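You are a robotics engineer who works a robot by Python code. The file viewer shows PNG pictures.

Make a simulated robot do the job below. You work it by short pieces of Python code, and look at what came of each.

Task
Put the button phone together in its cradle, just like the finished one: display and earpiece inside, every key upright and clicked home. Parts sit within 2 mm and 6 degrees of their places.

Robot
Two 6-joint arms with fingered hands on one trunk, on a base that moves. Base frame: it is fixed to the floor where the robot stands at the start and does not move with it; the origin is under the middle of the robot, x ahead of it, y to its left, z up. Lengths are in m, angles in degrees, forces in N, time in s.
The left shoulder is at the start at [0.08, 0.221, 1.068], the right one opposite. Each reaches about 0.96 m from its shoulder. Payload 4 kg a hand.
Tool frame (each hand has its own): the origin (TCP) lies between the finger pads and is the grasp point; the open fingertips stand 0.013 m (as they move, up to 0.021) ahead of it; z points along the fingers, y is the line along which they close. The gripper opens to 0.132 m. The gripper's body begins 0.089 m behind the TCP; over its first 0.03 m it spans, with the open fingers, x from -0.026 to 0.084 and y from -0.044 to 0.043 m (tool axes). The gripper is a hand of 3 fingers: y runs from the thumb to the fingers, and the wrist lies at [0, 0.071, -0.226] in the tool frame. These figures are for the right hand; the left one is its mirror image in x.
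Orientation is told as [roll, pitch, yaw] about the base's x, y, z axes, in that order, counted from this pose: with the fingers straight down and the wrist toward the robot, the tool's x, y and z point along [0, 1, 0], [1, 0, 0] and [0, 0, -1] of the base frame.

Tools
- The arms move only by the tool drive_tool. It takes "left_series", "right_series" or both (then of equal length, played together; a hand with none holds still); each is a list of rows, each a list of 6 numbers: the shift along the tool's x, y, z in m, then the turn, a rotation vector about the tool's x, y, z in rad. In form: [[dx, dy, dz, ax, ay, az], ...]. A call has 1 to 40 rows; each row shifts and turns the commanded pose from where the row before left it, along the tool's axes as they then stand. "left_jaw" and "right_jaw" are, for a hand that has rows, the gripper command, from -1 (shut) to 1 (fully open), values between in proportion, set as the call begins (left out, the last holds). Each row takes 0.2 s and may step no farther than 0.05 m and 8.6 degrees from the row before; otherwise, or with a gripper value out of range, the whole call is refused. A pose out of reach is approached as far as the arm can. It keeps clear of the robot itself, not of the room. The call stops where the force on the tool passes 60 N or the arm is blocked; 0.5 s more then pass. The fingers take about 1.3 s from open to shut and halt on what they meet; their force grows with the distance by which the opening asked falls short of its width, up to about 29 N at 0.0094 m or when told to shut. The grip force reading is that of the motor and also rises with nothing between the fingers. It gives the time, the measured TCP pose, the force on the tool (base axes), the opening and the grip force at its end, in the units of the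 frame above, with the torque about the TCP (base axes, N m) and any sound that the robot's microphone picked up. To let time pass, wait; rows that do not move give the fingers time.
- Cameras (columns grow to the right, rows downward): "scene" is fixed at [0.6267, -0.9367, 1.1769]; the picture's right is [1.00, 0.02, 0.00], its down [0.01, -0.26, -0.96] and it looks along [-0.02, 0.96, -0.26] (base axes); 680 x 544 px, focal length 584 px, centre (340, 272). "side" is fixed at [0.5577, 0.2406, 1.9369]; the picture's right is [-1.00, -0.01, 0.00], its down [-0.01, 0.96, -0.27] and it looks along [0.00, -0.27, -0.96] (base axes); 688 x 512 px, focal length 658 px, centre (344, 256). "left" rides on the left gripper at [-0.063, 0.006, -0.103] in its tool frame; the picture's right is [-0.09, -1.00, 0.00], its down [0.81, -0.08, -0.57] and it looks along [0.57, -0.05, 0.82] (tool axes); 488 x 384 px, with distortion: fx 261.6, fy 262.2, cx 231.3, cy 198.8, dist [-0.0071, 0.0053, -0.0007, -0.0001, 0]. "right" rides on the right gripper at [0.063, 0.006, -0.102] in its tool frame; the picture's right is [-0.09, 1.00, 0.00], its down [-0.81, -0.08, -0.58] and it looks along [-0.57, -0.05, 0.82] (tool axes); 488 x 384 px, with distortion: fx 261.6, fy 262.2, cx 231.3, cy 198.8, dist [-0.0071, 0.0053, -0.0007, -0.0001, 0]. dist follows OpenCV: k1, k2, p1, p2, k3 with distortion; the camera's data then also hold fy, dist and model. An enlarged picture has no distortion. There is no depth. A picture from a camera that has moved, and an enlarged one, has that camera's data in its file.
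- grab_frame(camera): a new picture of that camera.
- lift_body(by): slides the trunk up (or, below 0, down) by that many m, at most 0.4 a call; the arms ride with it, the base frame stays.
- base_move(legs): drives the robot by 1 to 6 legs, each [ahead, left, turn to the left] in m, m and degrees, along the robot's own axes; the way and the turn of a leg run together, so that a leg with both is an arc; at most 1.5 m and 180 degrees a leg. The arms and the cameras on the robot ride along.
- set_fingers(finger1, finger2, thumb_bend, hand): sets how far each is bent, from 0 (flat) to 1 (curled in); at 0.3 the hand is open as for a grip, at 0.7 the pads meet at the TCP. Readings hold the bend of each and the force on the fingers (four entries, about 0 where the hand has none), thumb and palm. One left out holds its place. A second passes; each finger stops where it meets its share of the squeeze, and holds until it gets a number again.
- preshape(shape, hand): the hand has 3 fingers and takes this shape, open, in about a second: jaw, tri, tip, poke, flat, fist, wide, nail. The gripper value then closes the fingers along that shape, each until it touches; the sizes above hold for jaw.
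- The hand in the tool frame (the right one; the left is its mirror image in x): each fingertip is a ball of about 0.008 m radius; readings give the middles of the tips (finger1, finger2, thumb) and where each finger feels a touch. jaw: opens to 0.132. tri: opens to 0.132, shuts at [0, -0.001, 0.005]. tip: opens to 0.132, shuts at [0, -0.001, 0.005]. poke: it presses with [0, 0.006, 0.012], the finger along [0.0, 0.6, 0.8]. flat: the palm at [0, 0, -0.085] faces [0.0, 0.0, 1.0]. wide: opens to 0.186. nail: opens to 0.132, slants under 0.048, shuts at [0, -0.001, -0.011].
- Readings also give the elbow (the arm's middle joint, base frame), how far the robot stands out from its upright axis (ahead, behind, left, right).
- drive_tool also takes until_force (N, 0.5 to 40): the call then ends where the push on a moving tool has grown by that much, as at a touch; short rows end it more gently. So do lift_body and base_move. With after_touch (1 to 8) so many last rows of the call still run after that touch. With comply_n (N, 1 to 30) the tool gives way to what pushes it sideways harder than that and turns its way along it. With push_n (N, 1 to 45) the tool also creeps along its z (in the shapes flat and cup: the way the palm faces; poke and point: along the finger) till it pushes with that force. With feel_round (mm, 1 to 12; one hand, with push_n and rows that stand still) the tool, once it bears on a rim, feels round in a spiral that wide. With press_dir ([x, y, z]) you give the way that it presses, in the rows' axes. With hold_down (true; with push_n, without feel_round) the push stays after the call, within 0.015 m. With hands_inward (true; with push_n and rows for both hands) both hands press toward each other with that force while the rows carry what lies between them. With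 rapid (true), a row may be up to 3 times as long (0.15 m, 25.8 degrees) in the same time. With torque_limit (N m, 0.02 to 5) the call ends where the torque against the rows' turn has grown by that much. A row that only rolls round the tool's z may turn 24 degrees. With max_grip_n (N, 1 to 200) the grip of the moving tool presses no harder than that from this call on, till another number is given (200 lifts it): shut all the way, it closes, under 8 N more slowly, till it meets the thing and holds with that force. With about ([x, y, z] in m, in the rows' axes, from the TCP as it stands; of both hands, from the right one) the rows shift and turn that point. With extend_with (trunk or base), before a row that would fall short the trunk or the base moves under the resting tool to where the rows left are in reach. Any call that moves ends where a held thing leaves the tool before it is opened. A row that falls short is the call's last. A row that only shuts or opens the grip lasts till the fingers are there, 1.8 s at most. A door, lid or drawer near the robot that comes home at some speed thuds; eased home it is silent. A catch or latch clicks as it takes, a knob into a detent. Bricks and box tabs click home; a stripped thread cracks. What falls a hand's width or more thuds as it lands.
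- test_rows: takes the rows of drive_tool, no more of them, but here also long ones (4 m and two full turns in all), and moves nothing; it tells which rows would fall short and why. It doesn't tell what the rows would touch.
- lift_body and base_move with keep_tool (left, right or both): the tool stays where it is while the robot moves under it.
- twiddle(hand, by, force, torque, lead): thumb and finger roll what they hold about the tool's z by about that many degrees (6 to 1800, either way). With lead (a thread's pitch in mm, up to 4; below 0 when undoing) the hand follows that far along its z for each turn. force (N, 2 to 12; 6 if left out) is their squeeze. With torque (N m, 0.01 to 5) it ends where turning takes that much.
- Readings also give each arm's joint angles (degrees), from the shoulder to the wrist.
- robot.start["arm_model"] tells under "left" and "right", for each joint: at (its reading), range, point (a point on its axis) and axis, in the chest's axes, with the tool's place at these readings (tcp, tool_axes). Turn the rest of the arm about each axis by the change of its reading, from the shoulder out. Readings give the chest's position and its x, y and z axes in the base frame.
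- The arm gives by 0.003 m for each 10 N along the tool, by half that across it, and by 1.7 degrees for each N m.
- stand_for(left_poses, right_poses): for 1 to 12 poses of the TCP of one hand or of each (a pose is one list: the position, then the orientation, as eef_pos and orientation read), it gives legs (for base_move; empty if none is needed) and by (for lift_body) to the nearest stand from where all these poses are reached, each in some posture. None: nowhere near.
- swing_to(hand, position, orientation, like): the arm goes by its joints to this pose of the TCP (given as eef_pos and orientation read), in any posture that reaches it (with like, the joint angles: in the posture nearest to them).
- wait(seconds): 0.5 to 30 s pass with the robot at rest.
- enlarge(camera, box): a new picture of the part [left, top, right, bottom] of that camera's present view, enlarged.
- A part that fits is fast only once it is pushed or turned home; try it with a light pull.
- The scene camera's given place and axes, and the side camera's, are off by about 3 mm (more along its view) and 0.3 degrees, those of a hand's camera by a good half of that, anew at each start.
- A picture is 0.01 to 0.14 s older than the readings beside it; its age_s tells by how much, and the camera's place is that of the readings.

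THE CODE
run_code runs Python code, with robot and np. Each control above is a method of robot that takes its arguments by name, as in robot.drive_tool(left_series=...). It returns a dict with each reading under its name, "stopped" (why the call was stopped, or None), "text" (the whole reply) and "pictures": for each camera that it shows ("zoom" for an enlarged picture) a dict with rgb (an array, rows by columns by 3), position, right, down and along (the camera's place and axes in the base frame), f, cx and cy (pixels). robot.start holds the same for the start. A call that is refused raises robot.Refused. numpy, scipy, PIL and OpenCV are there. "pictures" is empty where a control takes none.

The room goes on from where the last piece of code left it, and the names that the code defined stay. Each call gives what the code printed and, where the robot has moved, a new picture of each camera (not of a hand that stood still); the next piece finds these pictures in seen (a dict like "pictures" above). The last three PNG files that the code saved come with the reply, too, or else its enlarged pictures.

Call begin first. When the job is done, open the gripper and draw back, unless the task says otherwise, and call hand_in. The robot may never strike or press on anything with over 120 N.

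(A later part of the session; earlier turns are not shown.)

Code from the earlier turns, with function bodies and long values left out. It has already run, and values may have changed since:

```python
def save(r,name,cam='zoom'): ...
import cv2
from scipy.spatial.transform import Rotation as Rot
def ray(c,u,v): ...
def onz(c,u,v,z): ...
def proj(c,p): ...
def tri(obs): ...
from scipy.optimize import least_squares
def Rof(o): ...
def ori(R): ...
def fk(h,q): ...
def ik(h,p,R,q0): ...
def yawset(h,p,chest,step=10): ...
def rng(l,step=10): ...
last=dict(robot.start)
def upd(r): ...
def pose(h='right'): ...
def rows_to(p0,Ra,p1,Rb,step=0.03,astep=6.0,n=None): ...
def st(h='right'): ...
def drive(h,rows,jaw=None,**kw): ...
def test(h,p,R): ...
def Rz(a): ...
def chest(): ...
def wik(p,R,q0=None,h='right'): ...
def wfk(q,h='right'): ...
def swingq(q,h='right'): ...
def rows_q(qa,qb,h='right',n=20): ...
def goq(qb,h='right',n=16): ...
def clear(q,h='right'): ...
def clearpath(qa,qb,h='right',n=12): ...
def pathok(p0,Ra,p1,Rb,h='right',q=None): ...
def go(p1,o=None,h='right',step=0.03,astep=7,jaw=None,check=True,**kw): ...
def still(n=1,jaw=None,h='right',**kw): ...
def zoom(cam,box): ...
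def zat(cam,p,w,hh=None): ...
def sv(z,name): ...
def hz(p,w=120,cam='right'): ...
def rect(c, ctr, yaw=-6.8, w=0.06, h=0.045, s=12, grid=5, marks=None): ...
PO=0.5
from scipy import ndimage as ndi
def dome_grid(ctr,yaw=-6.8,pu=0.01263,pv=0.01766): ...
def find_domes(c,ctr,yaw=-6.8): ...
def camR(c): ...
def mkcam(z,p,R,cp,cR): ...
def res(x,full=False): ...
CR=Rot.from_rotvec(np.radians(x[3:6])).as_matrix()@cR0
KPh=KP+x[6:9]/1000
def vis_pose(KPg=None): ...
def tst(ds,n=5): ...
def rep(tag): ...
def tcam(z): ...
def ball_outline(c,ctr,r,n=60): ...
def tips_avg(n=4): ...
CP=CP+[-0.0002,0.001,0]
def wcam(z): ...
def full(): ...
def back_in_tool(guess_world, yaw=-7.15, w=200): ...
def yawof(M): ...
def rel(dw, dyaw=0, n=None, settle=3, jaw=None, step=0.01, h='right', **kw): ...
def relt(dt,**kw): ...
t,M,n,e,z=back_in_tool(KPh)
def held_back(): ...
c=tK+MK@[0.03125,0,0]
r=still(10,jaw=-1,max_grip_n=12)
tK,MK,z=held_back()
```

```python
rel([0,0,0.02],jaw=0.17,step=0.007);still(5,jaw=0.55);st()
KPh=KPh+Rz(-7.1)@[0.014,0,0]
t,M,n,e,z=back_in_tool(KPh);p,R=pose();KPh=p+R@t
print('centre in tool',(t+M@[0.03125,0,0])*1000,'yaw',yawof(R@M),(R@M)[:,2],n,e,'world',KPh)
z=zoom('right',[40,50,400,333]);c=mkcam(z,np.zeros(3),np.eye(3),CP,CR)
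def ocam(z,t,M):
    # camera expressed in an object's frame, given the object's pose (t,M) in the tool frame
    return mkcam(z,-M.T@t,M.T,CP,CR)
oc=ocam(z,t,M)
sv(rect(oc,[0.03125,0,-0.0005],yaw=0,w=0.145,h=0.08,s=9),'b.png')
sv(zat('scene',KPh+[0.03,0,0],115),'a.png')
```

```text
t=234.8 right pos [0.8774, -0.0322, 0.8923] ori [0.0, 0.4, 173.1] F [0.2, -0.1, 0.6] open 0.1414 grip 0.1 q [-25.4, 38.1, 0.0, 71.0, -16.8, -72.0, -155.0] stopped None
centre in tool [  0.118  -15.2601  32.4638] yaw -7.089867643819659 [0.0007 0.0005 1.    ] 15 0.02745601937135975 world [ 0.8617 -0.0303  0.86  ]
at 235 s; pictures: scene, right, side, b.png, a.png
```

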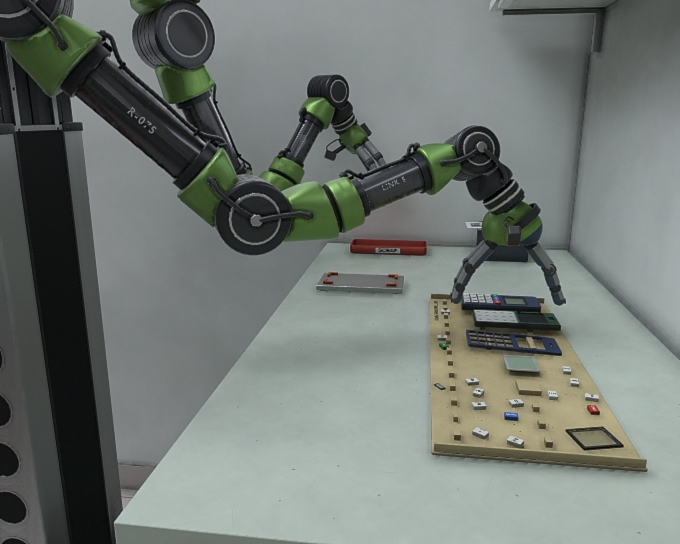

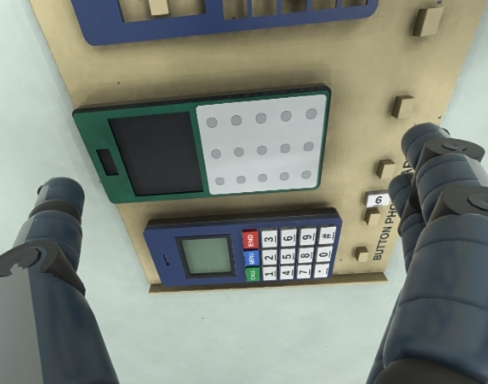

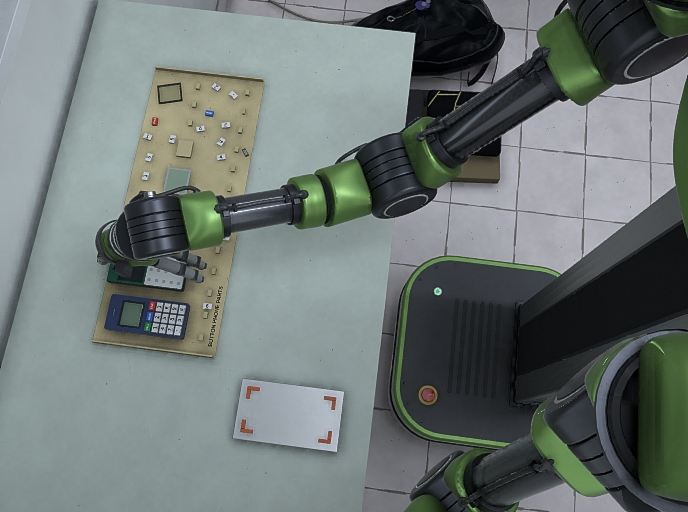

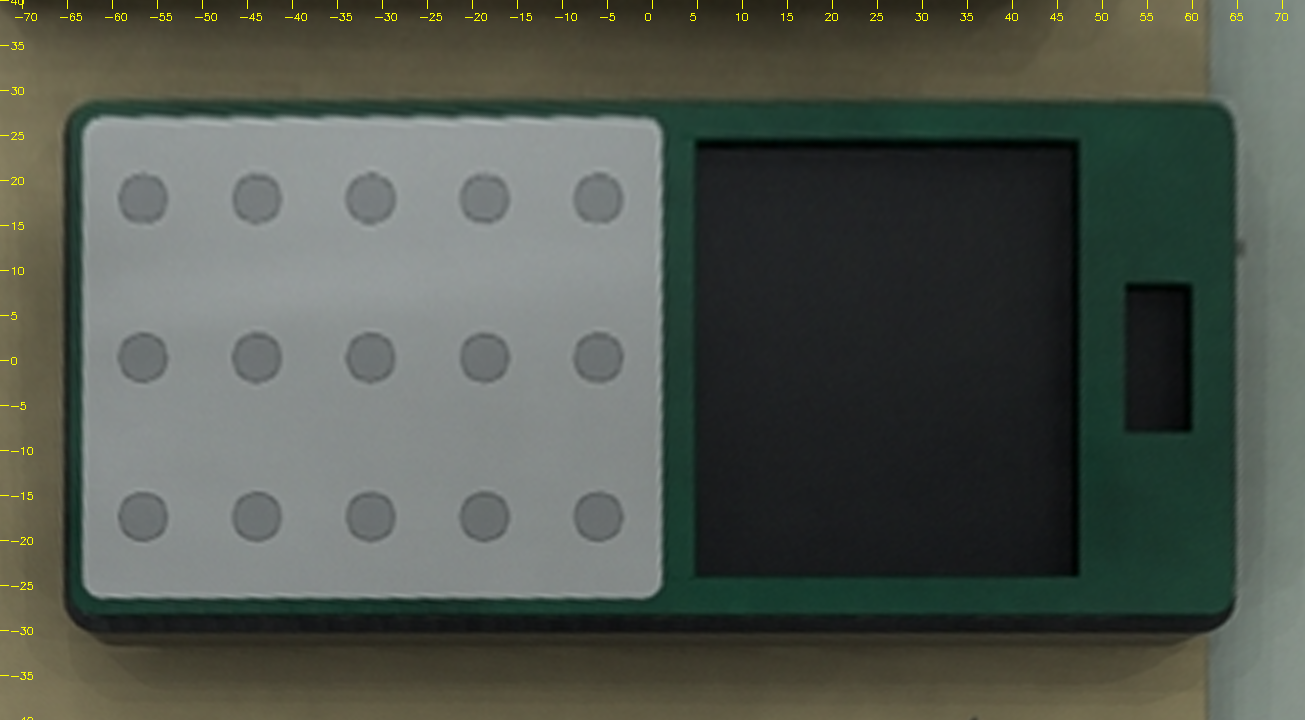

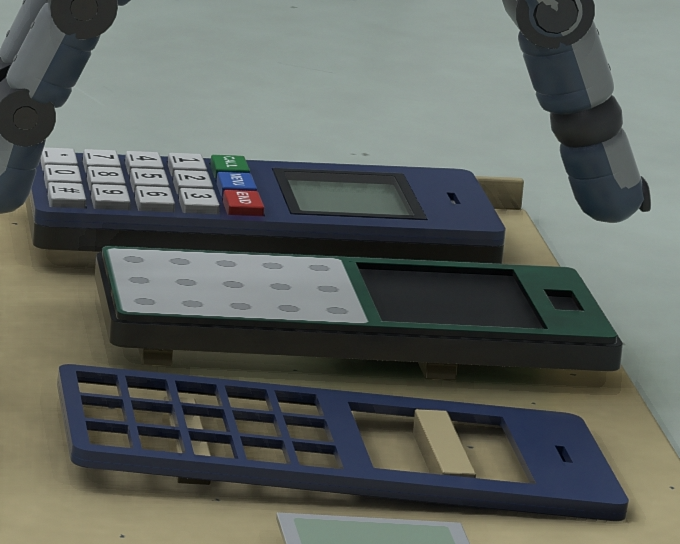

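```python
def held_back(guess=None):
    global tK,MK,KPh
    p,R=pose();g=KPh if guess is None else guess
    t,M,n,e,z=back_in_tool(g);c=t+M@[0.03125,0,0]
    print('back in tool',(c*1000).round(2),'normal',M[:,2].round(3),'u',M[:,0].round(4),n,round(e,3),'grip',last['right_finger_force'],last['right_finger forces'],last['right_opening'])
    if n>=6: tK,MK=t,M;KPh=p+R@t
    return c
def info(): print('  tips',(np.array(last['right_fingertips'])*1000).round(1).tolist(),'touch',[None if t is None else (np.array(t)*1000).round(1).tolist() for t in (last.get('right_touch') or [])],'F',last.get('right_mean force'),'ff',last['right_finger forces'],'open',last['right_opening'])
_upd=upd
def upd(r):
    last.pop('right_touch',None);last.pop('right_mean force',None)
    return _upd(r)
c=held_back()
relt([c[0],c[1]+0.001,0.012]);c=held_back()
relt([c[0],c[1]+0.001,c[2]-0.0005],step=0.005,until_force=4);c=held_back()
still(10,jaw=-1,max_grip_n=6);info();c=held_back()
for i in range(3):
    rel([0,0,-0.001],settle=4);info();c=held_back()
sv(zat('scene',pose()[0],130),'a.png')
```

```text
back in tool [  0.11 -15.27  32.45] normal [-0.001 -0.008 -1.   ] u [ 0.0033 -1.      0.0076] 15 0.027 grip 0.1 [0.1, 0.0, 0.0, 0.0, 0.1, 0.1] 0.1414
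back in tool [-0.33 -1.69 21.62] normal [-0.001 -0.007 -1.   ] u [ 0.0028 -1.      0.0074] 15 0.051 grip 0.1 [0.0, 0.0, 0.0, 0.0, 0.0, 0.0] 0.1414
back in tool [ 0.01 -0.8  -0.83] normal [-0.001 -0.008 -1.   ] u [ 0.0028 -1.      0.0078] 15 0.085 grip 0.1 [0.0, 0.1, 0.1, 0.0, 0.1, 0.1] 0.1414
  tips [[11.5, 72.2, 5.1], [-11.7, 73.0, 5.2], [0.0, -73.6, 4.1]] touch [[12.5, 66.3, 0.8], [-11.9, 65.7, 0.5], [-0.1, -66.0, 2.1]] F [0.42, -0.21, 0.48] ff [3.1, 2.9, 0.1, 0.1, 6.7, 0.1] open 0.1282
back in tool [-0.18  0.36 -0.57] normal [-0.002 -0.014 -1.   ] u [ 0.0019 -0.9999  0.0139] 14 0.104 grip 6.2 [3.1, 2.9, 0.1, 0.1, 6.7, 0.1] 0.1282
  tips [[11.3, 72.0, 5.3], [-11.7, 73.0, 5.2], [-0.5, -74.5, 4.7]] touch [[11.4, 66.7, 1.0], [-11.6, 66.1, -0.3], [-0.1, -65.9, 1.6]] F [1.21, -0.36, 2.61] ff [2.9, 2.7, 0.0, 0.1, 7.1, 0.0] open 0.1281
back in tool [-0.04  0.13 -0.99] normal [-0.002 -0.012 -1.   ] u [ 0.0022 -0.9999  0.0124] 14 0.119 grip 6.1 [2.9, 2.7, 0.0, 0.1, 7.1, 0.0] 0.1281
  tips [[11.3, 72.0, 5.3], [-11.8, 72.2, 5.5], [-0.5, -74.5, 4.7]] touch [[11.8, 65.8, 1.4], [-13.2, 65.7, 0.0], [0.1, -65.9, 2.2]] F [1.58, -0.53, 3.47] ff [2.9, 2.6, 0.0, 0.1, 7.3, 0.1] open 0.1278
back in tool [-0.16  0.05 -1.09] normal [-0.003 -0.012 -1.   ] u [ 0.0022 -0.9999  0.0124] 14 0.117 grip 6.1 [2.9, 2.6, 0.0, 0.1, 7.3, 0.1] 0.1278
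  tips [[11.3, 72.0, 5.3], [-11.8, 72.2, 5.5], [-0.5, -74.5, 4.7]] touch [[11.5, 66.4, 0.9], [-12.4, 66.0, 0.2], [-0.2, -66.2, 0.5]] F [1.66, -0.9, 3.53] ff [2.7, 2.4, 0.1, 0.0, 7.3, 0.0] open 0.1278
back in tool [-0.02 -0.04 -1.14] normal [-0.002 -0.012 -1.   ] u [ 0.0022 -0.9999  0.012 ] 14 0.108 grip 6.3 [2.7, 2.4, 0.1, 0.0, 7.3, 0.0] 0.1278
at 244 s; pictures: scene, right, side, a.png
```

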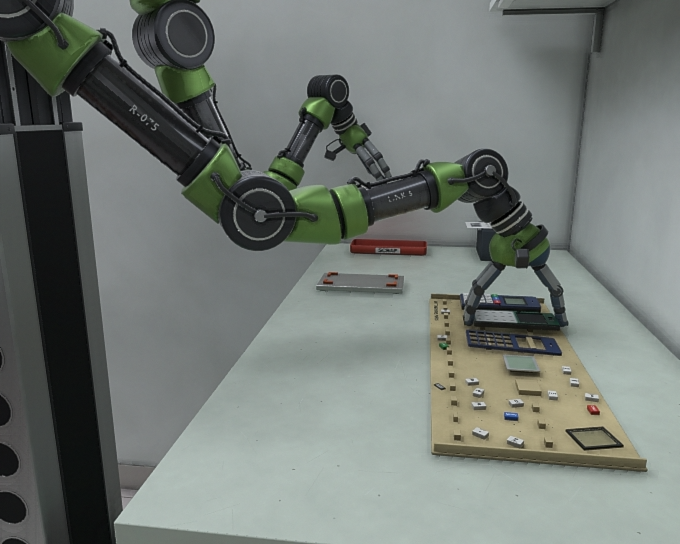

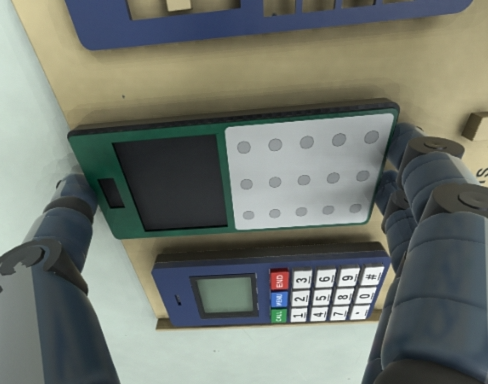

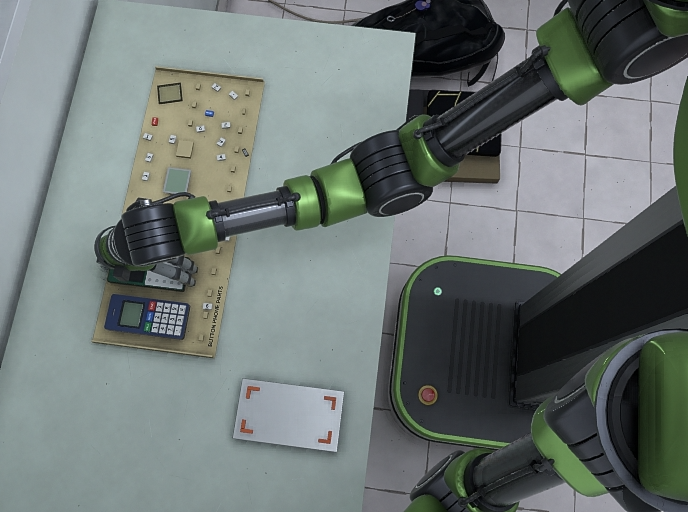

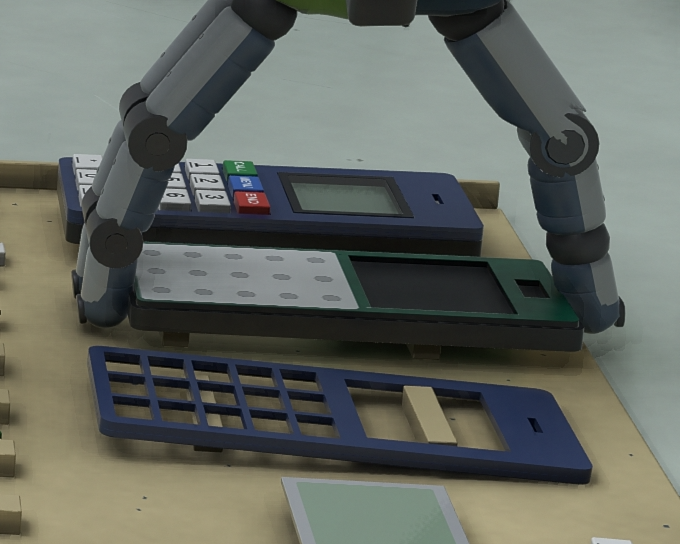

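```python
for d in (0.003,0.002,0.002,0.003):
    p,R=pose();r=rel([0,0,d],step=0.001,settle=3);info()
    p,R=pose();c=held_back(p+R@tK)
    if r['stopped'] or c[2]>0.003:break
sv(zat('scene',pose()[0],130),'a.png')
```

```text
tips [[11.3, 72.0, 5.3], [-11.8, 72.2, 5.5], [-0.5, -74.5, 4.7]] touch [[11.6, 66.1, 0.7], [-12.2, 66.0, 1.1], [-0.1, -65.7, 2.2]] F [0.87, -0.05, 1.39] ff [3.4, 3.1, 0.0, 0.0, 6.3, 0.1] open 0.1276
back in tool [-0.22  0.17 -0.71] normal [-0.002 -0.012 -1.   ] u [ 0.0018 -0.9999  0.0125] 14 0.108 grip 6.2 [3.4, 3.1, 0.0, 0.0, 6.3, 0.1] 0.1276
  tips [[11.3, 72.0, 5.3], [-11.8, 72.2, 5.5], [-0.5, -74.5, 4.7]] touch [[12.1, 65.9, 1.5], [-12.0, 66.2, 0.6], [-0.2, -66.2, 1.7]] F [0.1, 0.09, -0.62] ff [3.5, 3.0, 0.0, 0.0, 6.1, 0.1] open 0.1276
back in tool [-0.21  0.17 -0.44] normal [-0.012 -0.014 -1.   ] u [ 0.0019 -0.9999  0.0141] 14 0.111 grip 6.1 [3.5, 3.0, 0.0, 0.0, 6.1, 0.1] 0.1276
  tips [[11.3, 72.0, 5.3], [-11.8, 72.2, 5.5], [-0.5, -74.5, 4.7]] touch [[11.3, 66.0, 1.8], [-11.8, 66.0, 0.6], [-0.6, -65.9, 2.5]] F [0.25, 0.01, -0.64] ff [3.4, 3.0, 0.0, 0.1, 6.1, 0.0] open 0.1276
back in tool [-0.2   0.16 -0.43] normal [-0.012 -0.014 -1.   ] u [ 0.0019 -0.9999  0.014 ] 14 0.12 grip 5.7 [3.4, 3.0, 0.0, 0.1, 6.1, 0.0] 0.1276
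  tips [[11.3, 72.0, 5.3], [-11.8, 72.2, 5.5], [-0.5, -74.5, 4.7]] touch [[11.7, 65.7, 1.9], [-12.0, 65.6, 1.1], [0.8, -66.4, 1.8]] F [0.22, 0.05, -0.56] ff [3.4, 3.0, 0.1, 0.0, 6.1, 0.0] open 0.1276
back in tool [-0.2   0.16 -0.44] normal [-0.013 -0.014 -1.   ] u [ 0.0019 -0.9999  0.0139] 14 0.108 grip 6.5 [3.4, 3.0, 0.1, 0.0, 6.1, 0.0] 0.1276
at 249 s; pictures: scene, right, side, a.png
```

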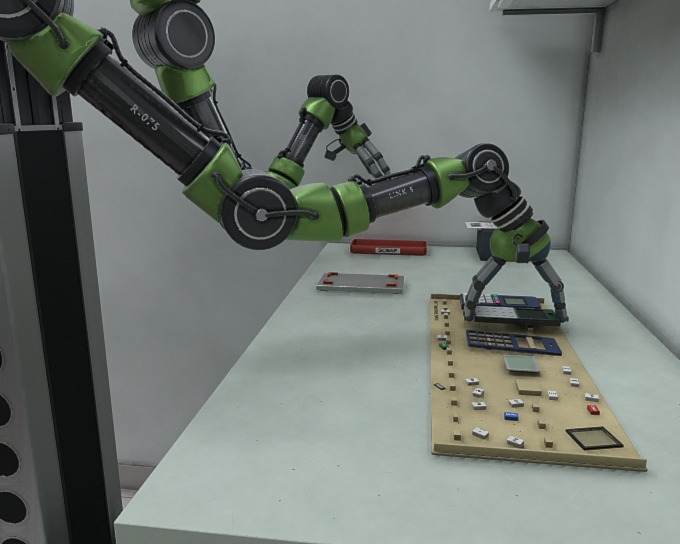

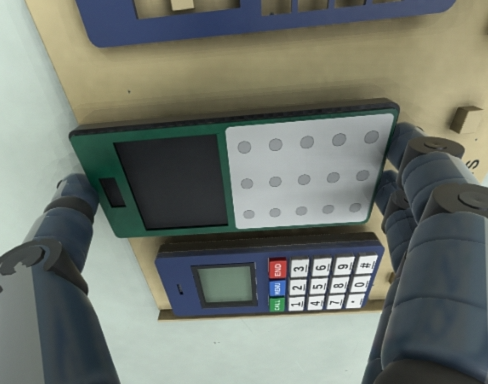

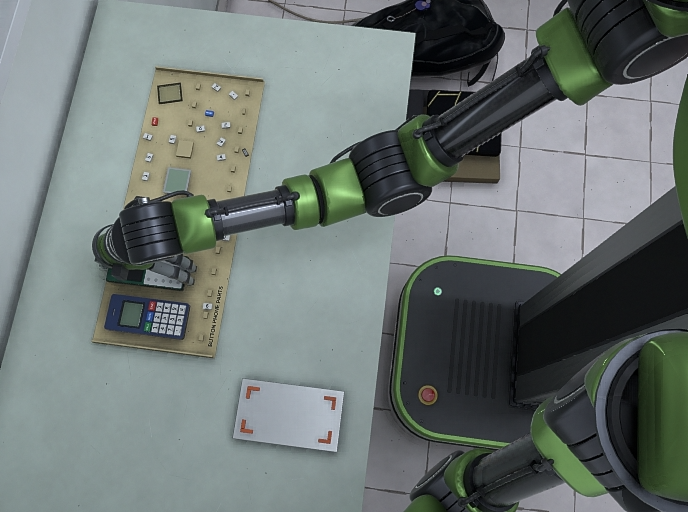

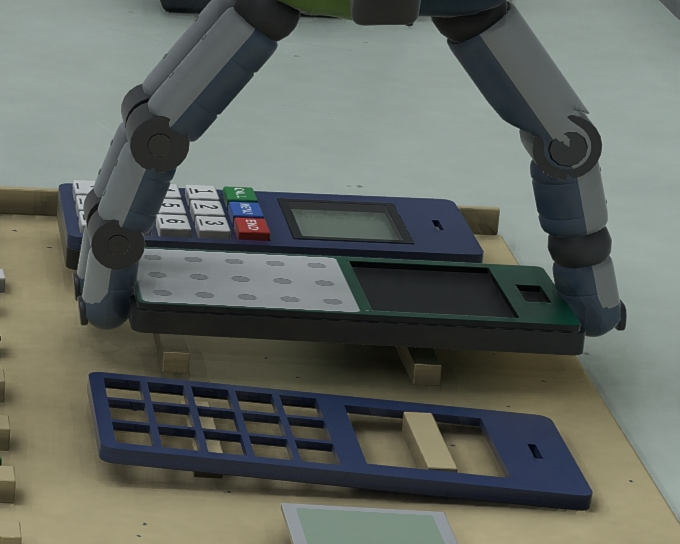

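```python
rel([0,0,0.03],step=0.005)
cs=zoom('side',[228,372,348,462]);cc=zoom('scene',[305,245,419,336])
sv(rect(cs,[0.646,0.199,0.859],yaw=-7.1,w=0.165,h=0.095,s=8),'a.png')
sv(cv2.resize(cc['rgb'][120:330],None,fx=2,fy=2,interpolation=cv2.INTER_CUBIC),'b.png')
print(cc['f']/1.14/1000*2)
```

```text
6.112280701754386
at 250 s; pictures: scene, right, side, a.png, b.png
```

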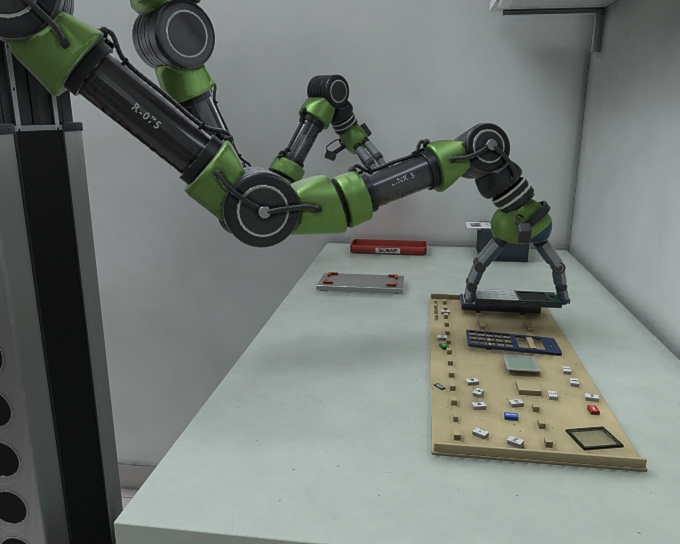

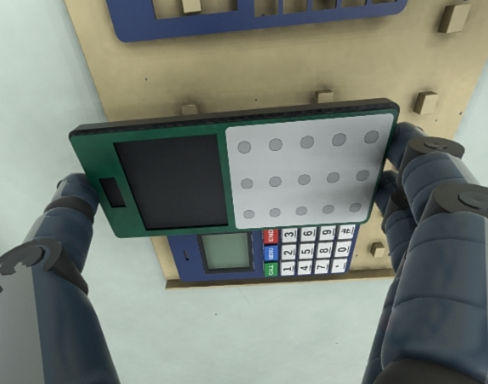

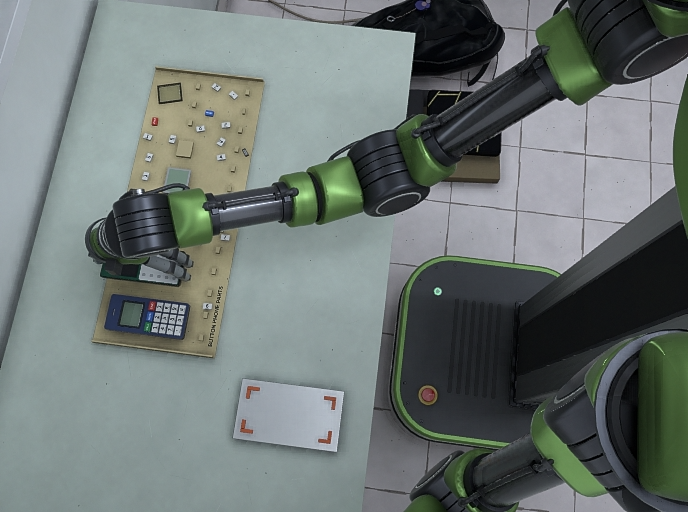

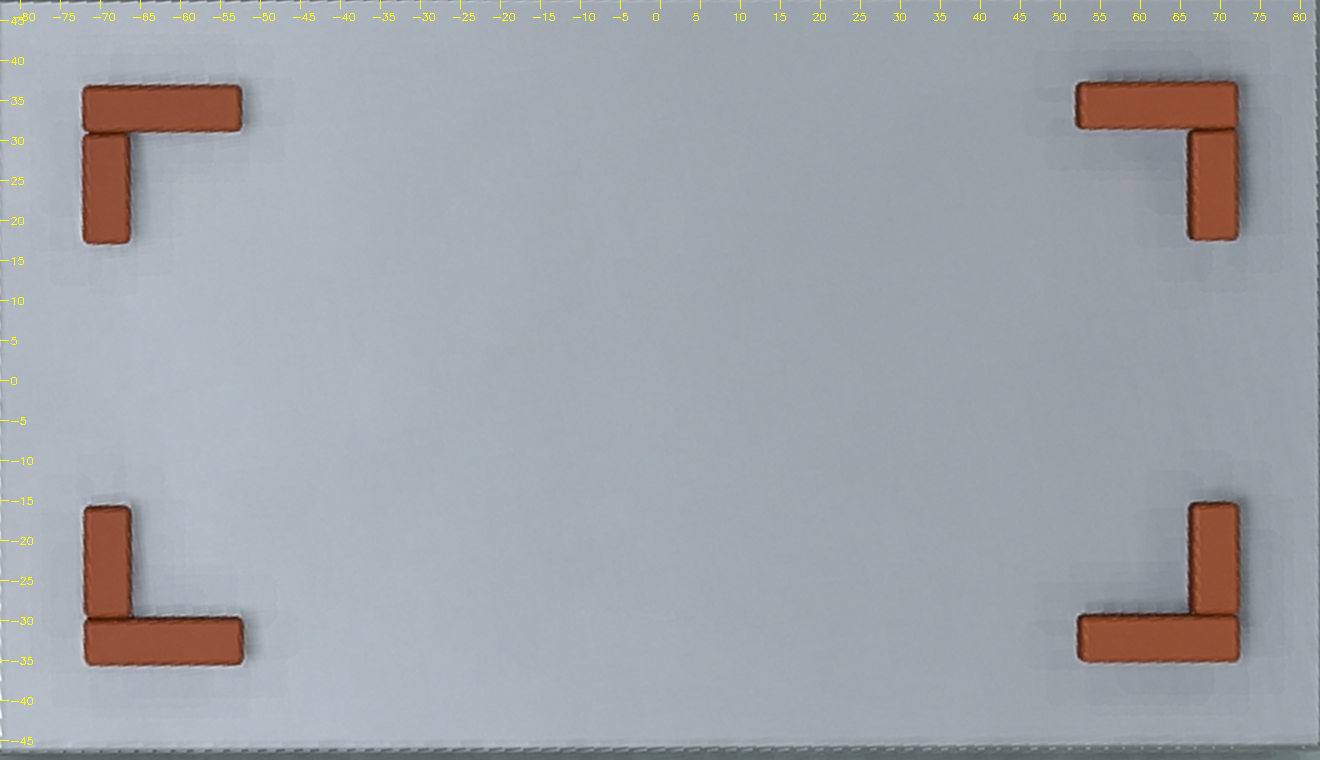

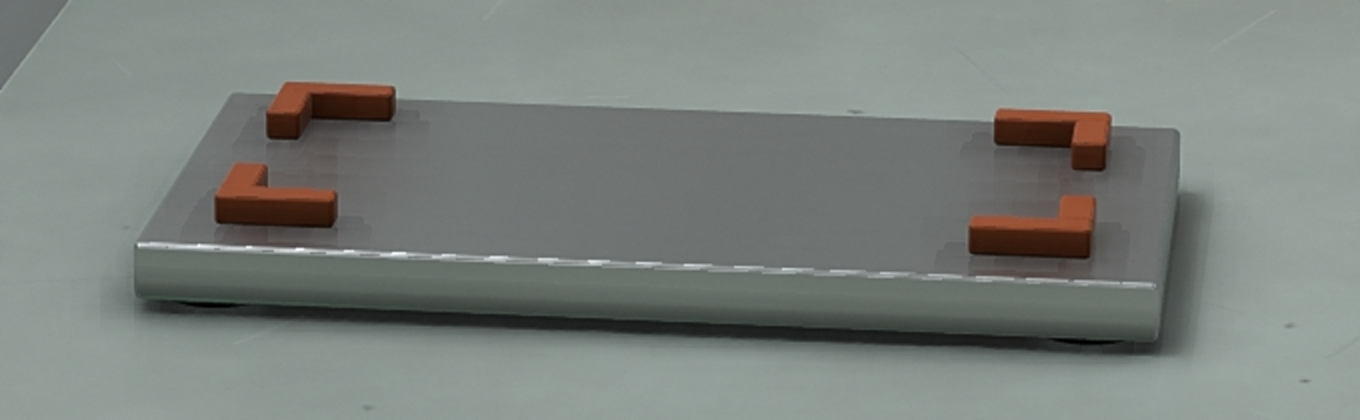

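```python
def projN(c,P):
    q=np.asarray(P)-c['position'];z=q@c['along']
    return np.stack([c['cx']+c['f']*(q@c['right'])/z,c['cy']+c['f']*(q@c['down'])/z],-1)
def samp(F,uv): return ndi.map_coordinates(F,[uv[...,1]-PO,uv[...,0]-PO],order=1,mode='nearest')
def seg_pts(segs,ds=0.0007,trim=0.0008):
    # seg: (a,b,outward normal, feature name, sign): sign>0 -> feature is larger inside
    P=[];N=[];K=[];I=[]
    for i,(a,b,nv,fe,sg) in enumerate(segs):
        a=np.array(a,float);b=np.array(b,float);L=np.linalg.norm(b-a);n=max(2,int((L-2*trim)/ds))
        for s_ in np.linspace(trim/L,1-trim/L,n): P.append(a+(b-a)*s_);N.append(np.cross((b-a)/L,np.cross(nv,(b-a)/L)));K.append((fe,sg));I.append((i,*((b-a)/L)))
    return np.array(P),np.array(N),K,np.array(I)
def feats(rgb,sig=0.7):
    im=ndi.gaussian_filter(rgb.astype(float),(sig,sig,0));r,g,b=im[...,0],im[...,1],im[...,2];s=im.sum(2)+30
    return {'L':100*np.log(im.mean(2)+8),'rb':300*(r-b)/s,'gr':300*(g-r)/s,'br':300*(b-r)/s,'rg':300*(r-g)/s,'im':im}
def fit_edges(c,segs,t,M,dof=(0,1,2,5),search=(0.003,0.001,0.0005),thr=2.0,mask=None,prior=None,ds=0.0007):
    # c: camera in the frame of (t,M). dof indexes: 0-2 shift (object axes), 3-5 turn (object axes)
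    F=feats(c['rgb']);P,N,K,I=seg_pts(segs,ds);t=np.array(t,float);M=M.copy();H,W=c['rgb'].shape[:2];t00=t.copy();M00=M.copy()
    for sr in search:
        Pw=t+P@M.T;uv=projN(c,Pw);tg=projN(c,Pw+1e-4*I[:,1:]@M.T)-uv;tg/=np.linalg.norm(tg,axis=1)[:,None]
        nn=np.stack([-tg[:,1],tg[:,0]],1);o=projN(c,Pw+1e-4*N@M.T)-uv;nn*=np.sign((nn*o).sum(1))[:,None]
        ppm=c['f']/((Pw-c['position'])@c['along']).mean();k=max(2.5,sr*ppm);ss=np.arange(-k,k+.01,0.25)
        U=uv[:,None]+ss[None,:,None]*nn[:,None];G=np.zeros(U.shape[:2])
        for key in set(K):
            m=np.array([x==key for x in K]);fe,sg=key;d=0.75*nn[m][:,None]
            if fe=='any': G[m]=np.sqrt(sum((samp(F[q],U[m]-d)-samp(F[q],U[m]+d))**2 for q in ('L','rb','gr')))
            else: G[m]=sg*(samp(F[fe],U[m]-d)-samp(F[fe],U[m]+d))
        j=(G*(1-0.3*(ss/k)**2)).argmax(1);ar=np.arange(len(j));g=G[ar,j]
        wv=np.clip(G-0.6*g[:,None],0,None)*(np.abs(ss[None]-ss[j][:,None])<2.01);off=(wv*ss).sum(1)/(wv.sum(1)+1e-9)
        ok=(g>thr)&(j>0)&(j<len(ss)-1)&(uv[:,0]>2)&(uv[:,0]<W-2)&(uv[:,1]>2)&(uv[:,1]<H-2)
        if mask is not None: ok&=mask(Pw,uv)
        E=uv+off[:,None]*nn
        def up(x):
            v=np.zeros(6);v[list(dof)]=x
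            return t+M@v[:3]/1000,M@Rot.from_rotvec(np.radians(v[3:])).as_matrix()
        def f(x):
            t2,M2=up(x);r=((projN(c,t2+P[ok]@M2.T)-E[ok])*nn[ok]).sum(1)
            pr=np.r_[M00.T@(t2-t00)*1000,np.degrees(Rot.from_matrix(M00.T@M2).as_rotvec())]*(0.01 if prior is None else np.array(prior))
            return np.r_[r,pr]
        s=least_squares(f,np.zeros(len(dof)),loss='soft_l1' if sr==search[0] else 'cauchy',f_scale=0.5);t,M=up(s.x)
    r=s.fun[:-6];per={int(i):(round(float(np.median(r[I[ok,0]==i]))/ppm*-1000,2),int((I[ok,0]==i).sum())) for i in np.unique(I[ok,0])}
    return t,M,dict(n=int(ok.sum()),N=len(ok),med=round(float(np.median(np.abs(r))),2) if len(r) else 9,inl=int((np.abs(r)<0.8).sum()),per=per,E=E[ok])
def draw(c,segs,t,M,im=None,col=(255,0,255),k=2):
    if im is None: im=cv2.resize(c['rgb'],None,fx=k,fy=k,interpolation=cv2.INTER_CUBIC)
    for s_ in segs:
        a,b=projN(c,t+np.array(s_[:2],float)@M.T)*k
        cv2.line(im,tuple(np.round((a-.5)*16).astype(int).tolist()),tuple(np.round((b-.5)*16).astype(int).tolist()),col,1,cv2.LINE_AA,4)
    return im
mm=lambda *a:np.array(a,float)/1000
def cradle_segs(far=True):
    S_=[]
    for sx in (-1,1):
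        S_+=[(mm(sx*71.9,-36.2,0),mm(sx*71.9,-16.2,0),[sx,0,0],'rb',1),(mm(sx*52,-36.2,-4),mm(sx*71.9,-36.2,-4),[0,-1,0],'rb',1),
             (mm(sx*52,-30.2,0),mm(sx*63,-30.2,0),[0,1,0],'rb',1),(mm(sx*65.9,-16.2,0),mm(sx*71.9,-16.2,0),[0,1,0],'rb',1)]
        if far: S_+=[(mm(sx*71.9,36.2,0),mm(sx*71.9,16.2,0),[sx,0,0],'rb',1),(mm(sx*52,36.2,0),mm(sx*71.9,36.2,0),[0,1,0],'rb',1)]
    return S_
CRD=np.array([0.647,0.203,0.858])
c=held_back(pose()[0]+pose()[1]@tK)
go([0.80,0.08,0.90],173,step=0.015);go([0.648,0.203,0.895],173,step=0.015);still(3)
c=held_back(pose()[0]+pose()[1]@tK)
z=zoom('right',[50,60,430,359]);p,R=pose();ct=tcam(z)
tc,Mc,inf=fit_edges(ct,cradle_segs(False),R.T@(CRD-p),R.T@Rz(-7.1),search=(0.005,0.002,0.001))
print(p+R@tc,yawof(R@Mc),{k:v for k,v in inf.items() if k!='E'})
sv(draw(ct,cradle_segs(False),tc,Mc),'a.png')
```

```text
back in tool [-0.19  0.18 -0.45] normal [-0.013 -0.015 -1.   ] u [ 0.0015 -0.9999  0.0147] 14 0.144 grip 5.7 [3.5, 3.1, 0.0, 0.0, 6.0, 0.0] 0.1276
back in tool [-0.19  0.16 -0.55] normal [-0.013 -0.013 -1.   ] u [ 0.001  -0.9999  0.0133] 14 0.121 grip 6.0 [3.4, 3.0, 0.1, 0.0, 6.2, 0.1] 0.1276
[0.6478 0.2029 0.8572] -7.163193315685336 {'n': 132, 'N': 142, 'med': 0.09, 'inl': 91, 'per': {0: (np.float64(0.01), 24), 1: (np.float64(-0.02), 26), 2: (np.float64(-0.73), 13), 3: (np.float64(-0.88), 1), 4: (np.float64(0.01), 23), 5: (np.float64(-0.01), 26), 6: (np.float64(-0.6), 13), 7: (np.float64(0.76), 6)}}
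at 257 s; pictures: scene, right, side, a.png
```

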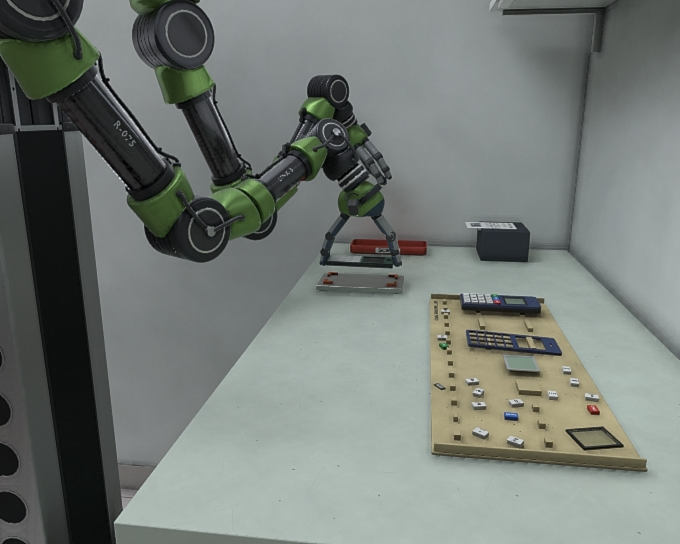

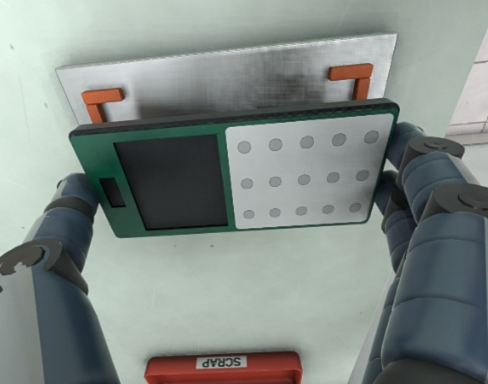

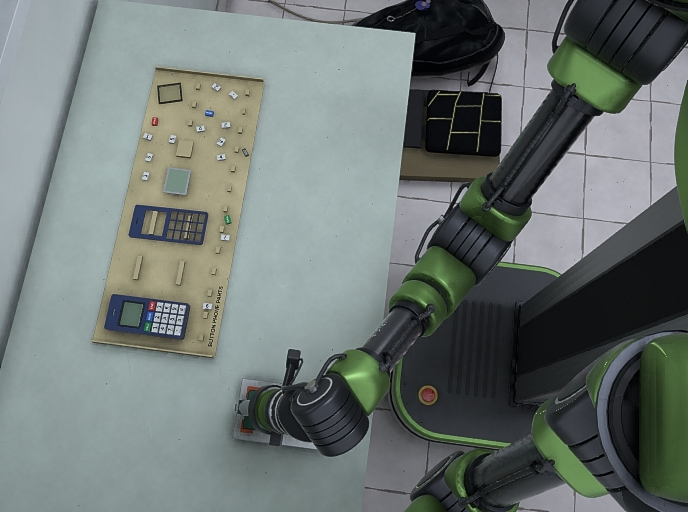

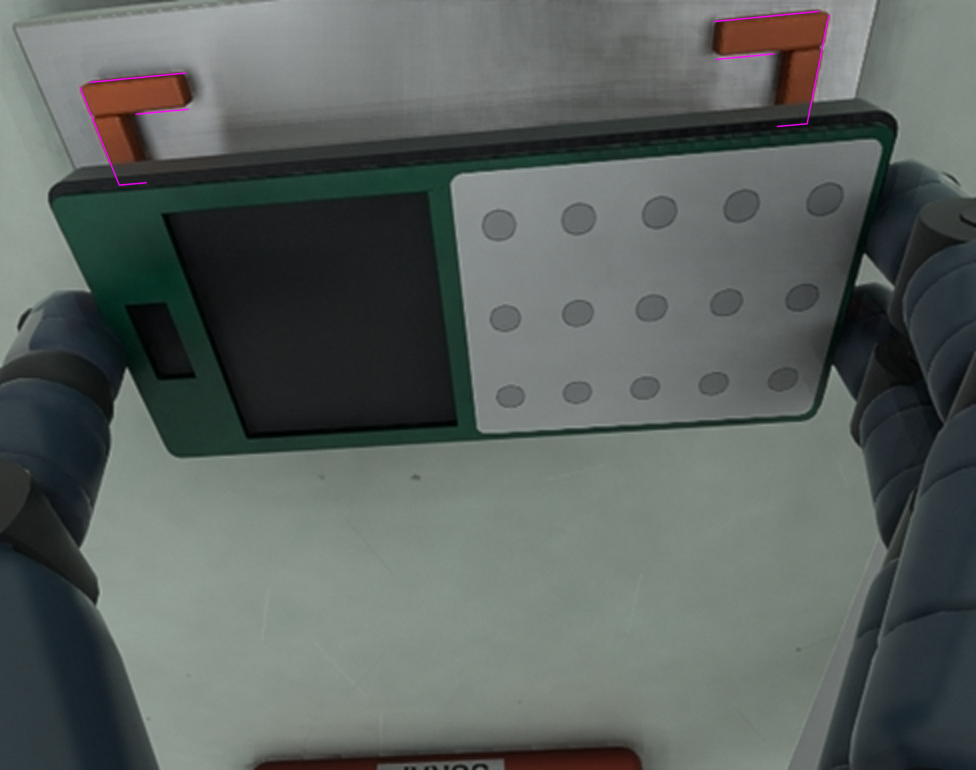

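```python
def cradle_segs(far=True):
    S_=[]
    for sx in (-1,1):
        S_+=[(mm(sx*71.9,-36.2,0),mm(sx*71.9,-22,0),[sx,0,0],'rb',1),(mm(sx*52,-35.9,-4),mm(sx*71.9,-35.9,-4),[0,-1,0],'rb',1),
             (mm(sx*52,-30.55,0),mm(sx*63,-30.55,0),[0,1,0],'rb',1)]
        if far: S_+=[(mm(sx*71.9,36.2,0),mm(sx*71.9,16.2,0),[sx,0,0],'rb',1),(mm(sx*52,35.9,0),mm(sx*71.9,35.9,0),[0,1,0],'rb',1)]
    return S_
CRD=p+R@tc
def back_vs_cradle():
    global tc,Mc,zc
    z=zoom('right',[50,60,430,359]);p,R=pose();ct=tcam(z);zc=ct
    tc,Mc,inf=fit_edges(ct,cradle_segs(False),R.T@(CRD-p),R.T@Rz(-7.15),search=(0.003,0.001,0.0006))
    cb=tK+MK@[0.03125,0,-0.0087];e=Mc.T@(cb-tc);ang=np.degrees(Rot.from_matrix(Mc.T@MK).as_rotvec())
    print('bottom centre vs bracket tops',(e*1000).round(2),ang.round(2),inf['inl'],inf['N'],last.get('right_mean force'))
    return e,ang
e,ang=back_vs_cradle()
p,R=pose();Rn=R@Mc@MK.T
drive('right',rows_to(p,R,p-R@Mc@(e-[0,0,0.012]),Rn,step=0.005)+[[0]*6]*3)
c=held_back(pose()[0]+pose()[1]@tK);e,ang=back_vs_cradle()
relt(-Mc@(e-[0,0,0.0055]),step=0.002,until_force=2);e,ang=back_vs_cradle();info()
sv(draw(zc,cradle_segs(False),tc,Mc),'a.png');sv(zat('scene',CRD,114),'b.png')
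```

```text
bottom centre vs bracket tops [-1.88  0.67 30.07] [-0.84  0.86  0.2 ] 110 114 [0.14, -0.04, -0.77]
back in tool [-0.19  0.16 -0.56] normal [-0.013 -0.014 -1.   ] u [ 0.0008 -0.9999  0.0136] 14 0.145 grip 5.9 [3.4, 3.1, 0.0, 0.0, 6.0, 0.0] 0.1276
bottom centre vs bracket tops [ 0.55  0.58 11.37] [ 0.16  0.08 -0.29] 107 114 [0.47, 0.08, -0.6]
bottom centre vs bracket tops [ 0.04 -0.72  5.3 ] [ 0.16  0.08 -0.33] 105 114 [0.09, 0.3, -0.72]
  tips [[11.3, 72.0, 5.3], [-11.8, 72.2, 5.5], [-0.5, -74.5, 4.7]] touch [[11.9, 66.4, 3.2], [-12.0, 65.5, 0.1], [-0.3, -66.1, 1.1]] F [0.09, 0.3, -0.72] ff [3.3, 3.0, 0.0, 0.0, 6.1, 0.0] open 0.1276
at 260 s; pictures: scene, right, side, a.png, b.png
```

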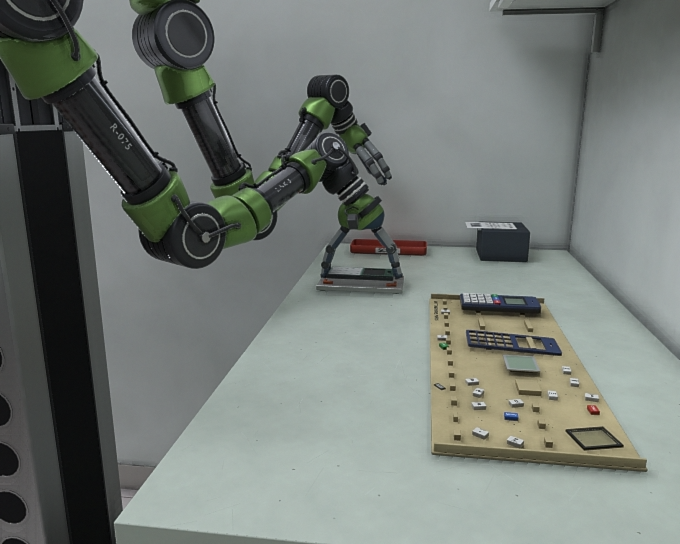

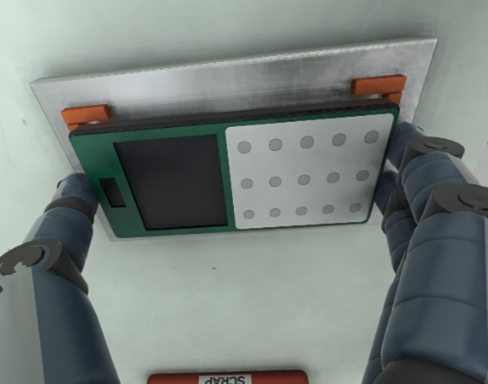

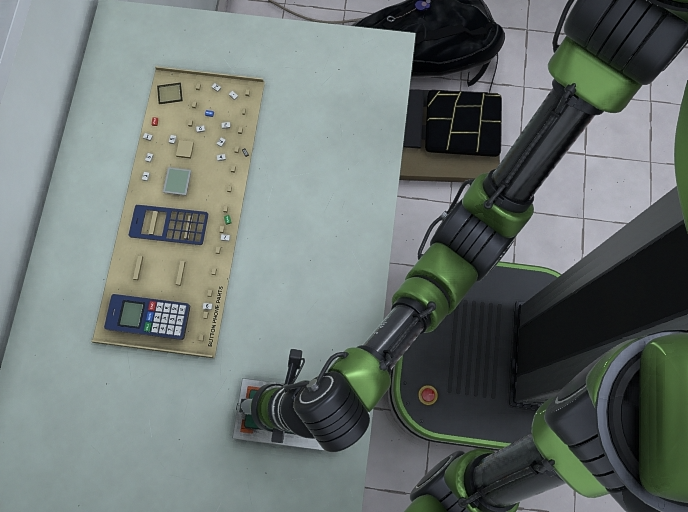

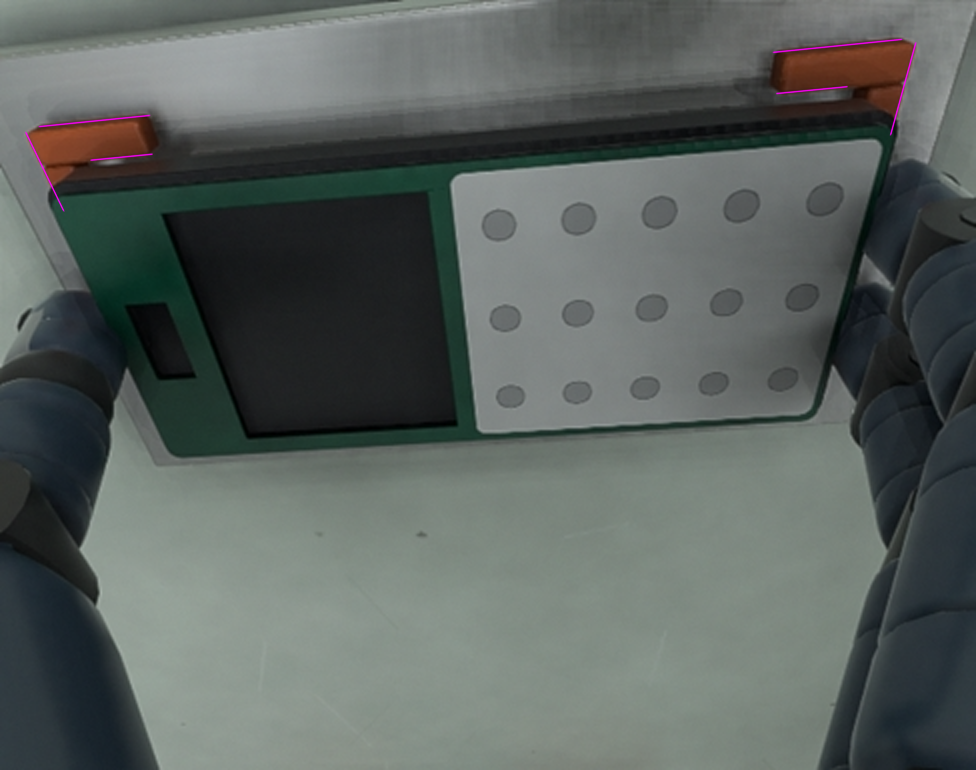

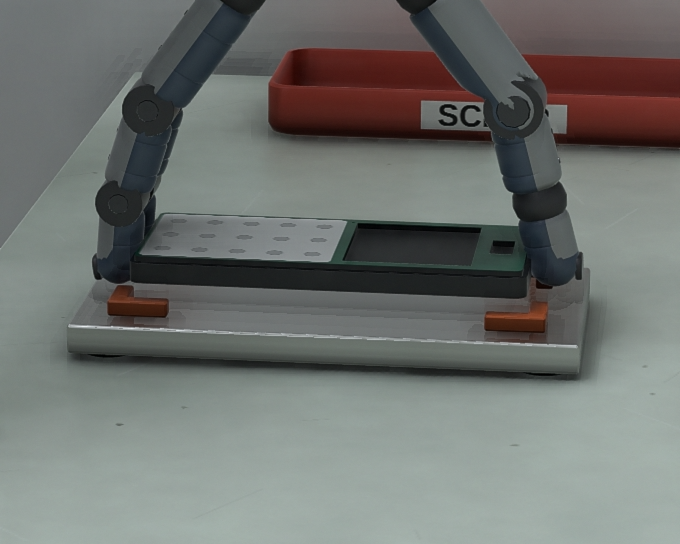

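```python
relt(-Mc@[e[0],e[1],0],dyaw=-ang[2]);e,ang=back_vs_cradle()
rel([0,0,-0.004],step=0.0007,settle=0,until_force=1.5);still(3);e,ang=back_vs_cradle();info()
zt=e[2]+0.0002
for i in range(20):
    if abs(e[0])<0.00022 and abs(e[1])<0.00022 and abs(ang[2])<0.1: break
    relt(-Mc@[0.5*e[0],0.5*e[1],0.4*(e[2]-zt)],dyaw=-ang[2]*0.7);e,ang=back_vs_cradle()
c=held_back(pose()[0]+pose()[1]@tK);e,ang=back_vs_cradle()
sv(zat('scene',CRD,114),'b.png')
```

```text
bottom centre vs bracket tops [ 0.3  -0.33  5.31] [ 0.06 -0.32  0.14] 106 114 [0.21, 0.09, -0.73]
STOPPED stopped in row 6 (right hand): the force on the tool changed by as much as was asked; the commanded pose now lies on the row's line, as far along as the tool got
bottom centre vs bracket tops [0.38 0.13 2.29] [ 0.16 -0.12 -0.03] 109 114 [0.65, 0.14, 0.44]
  tips [[11.3, 72.0, 5.3], [-12.0, 73.7, 4.9], [-0.5, -74.5, 4.7]] touch [[12.1, 66.6, 3.1], [-11.9, 66.6, 2.1], [0.4, -66.1, 2.4]] F [0.65, 0.14, 0.44] ff [4.2, 3.5, 0.1, 0.0, 6.1, 0.0] open 0.1276
bottom centre vs bracket tops [0.44 0.03 2.49] [ 0.16 -0.12 -0.04] 109 114 [0.08, 0.52, 0.22]
bottom centre vs bracket tops [-0.44 -0.29  3.43] [ 0.06 -0.22 -0.01] 107 114 [-0.03, 0.19, -0.51]
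bottom centre vs bracket tops [ 0.49 -0.25  2.55] [ 0.06 -0.12 -0.03] 108 114 [-0.25, 0.35, 0.47]
bottom centre vs bracket tops [-0.41  0.39  2.68] [ 0.06 -0.12  0.03] 110 114 [-0.06, 0.04, -0.18]
bottom centre vs bracket tops [-0.45  0.38  2.63] [ 0.06 -0.12  0.03] 110 114 [0.2, 0.19, 0.11]
bottom centre vs bracket tops [-0.44  0.39  2.64] [ 0.06 -0.12  0.03] 110 114 [0.19, -0.15, -0.1]
bottom centre vs bracket tops [-0.44  0.39  2.64] [ 0.06 -0.12  0.03] 110 114 [0.43, -0.16, -0.34]
bottom centre vs bracket tops [-0.43  0.39  2.65] [ 0.06 -0.12  0.03] 110 114 [0.75, -0.24, -0.03]
bottom centre vs bracket tops [0.56 0.33 2.77] [ 0.06 -0.12  0.02] 108 114 [-0.32, -0.24, -0.01]
bottom centre vs bracket tops [0.58 0.18 2.09] [ 0.06 -0.02 -0.  ] 109 114 [-0.35, -0.13, 0.33]
bottom centre vs bracket tops [0.57 0.18 2.11] [ 0.06 -0.02 -0.  ] 108 114 [0.17, 0.69, 0.66]
bottom centre vs bracket tops [-0.27 -0.06  2.33] [ 0.06 -0.12 -0.03] 110 114 [0.38, 0.37, 0.45]
bottom centre vs bracket tops [ 0.32 -0.13  2.53] [ 0.06 -0.12 -0.05] 109 114 [-0.18, 0.16, 0.23]
bottom centre vs bracket tops [ 0.26 -0.16  2.5 ] [ 0.06 -0.12 -0.06] 109 114 [-0.47, 0.5, 0.2]
bottom centre vs bracket tops [ 0.29 -0.14  2.53] [ 0.06 -0.12 -0.06] 109 114 [-0.2, 0.33, -0.18]
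bottom centre vs bracket tops [-0.58 -0.36  2.64] [ 0.06 -0.12 -0.05] 107 114 [0.14, 0.56, 0.1]
bottom centre vs bracket tops [-0.6  -0.37  2.64] [ 0.06 -0.12 -0.04] 110 114 [-0.02, 0.14, -0.07]
bottom centre vs bracket tops [ 0.34 -0.34  2.65] [-0.04 -0.12 -0.04] 109 114 [-0.3, 0.52, 0.19]
bottom centre vs bracket tops [0.3  0.38 1.99] [-0.04 -0.02  0.04] 112 114 [-0.3, -0.24, 0.02]
bottom centre vs bracket tops [0.32 0.32 2.22] [ 0.06 -0.02  0.05] 111 114 [-0.13, -0.22, 0.54]
back in tool [-0.19  0.62 -0.49] normal [ 0.002 -0.012 -1.   ] u [ 0.0019 -0.9999  0.012 ] 14 0.108 grip 6.3 [3.2, 4.3, 0.1, 0.0, 6.1, 0.0] 0.1279
bottom centre vs bracket tops [-0.14  0.44  2.15] [ 0.9  -0.11 -0.01] 111 114 [-0.13, -0.22, 0.54]
at 281 s; pictures: scene, right, side, b.png
```

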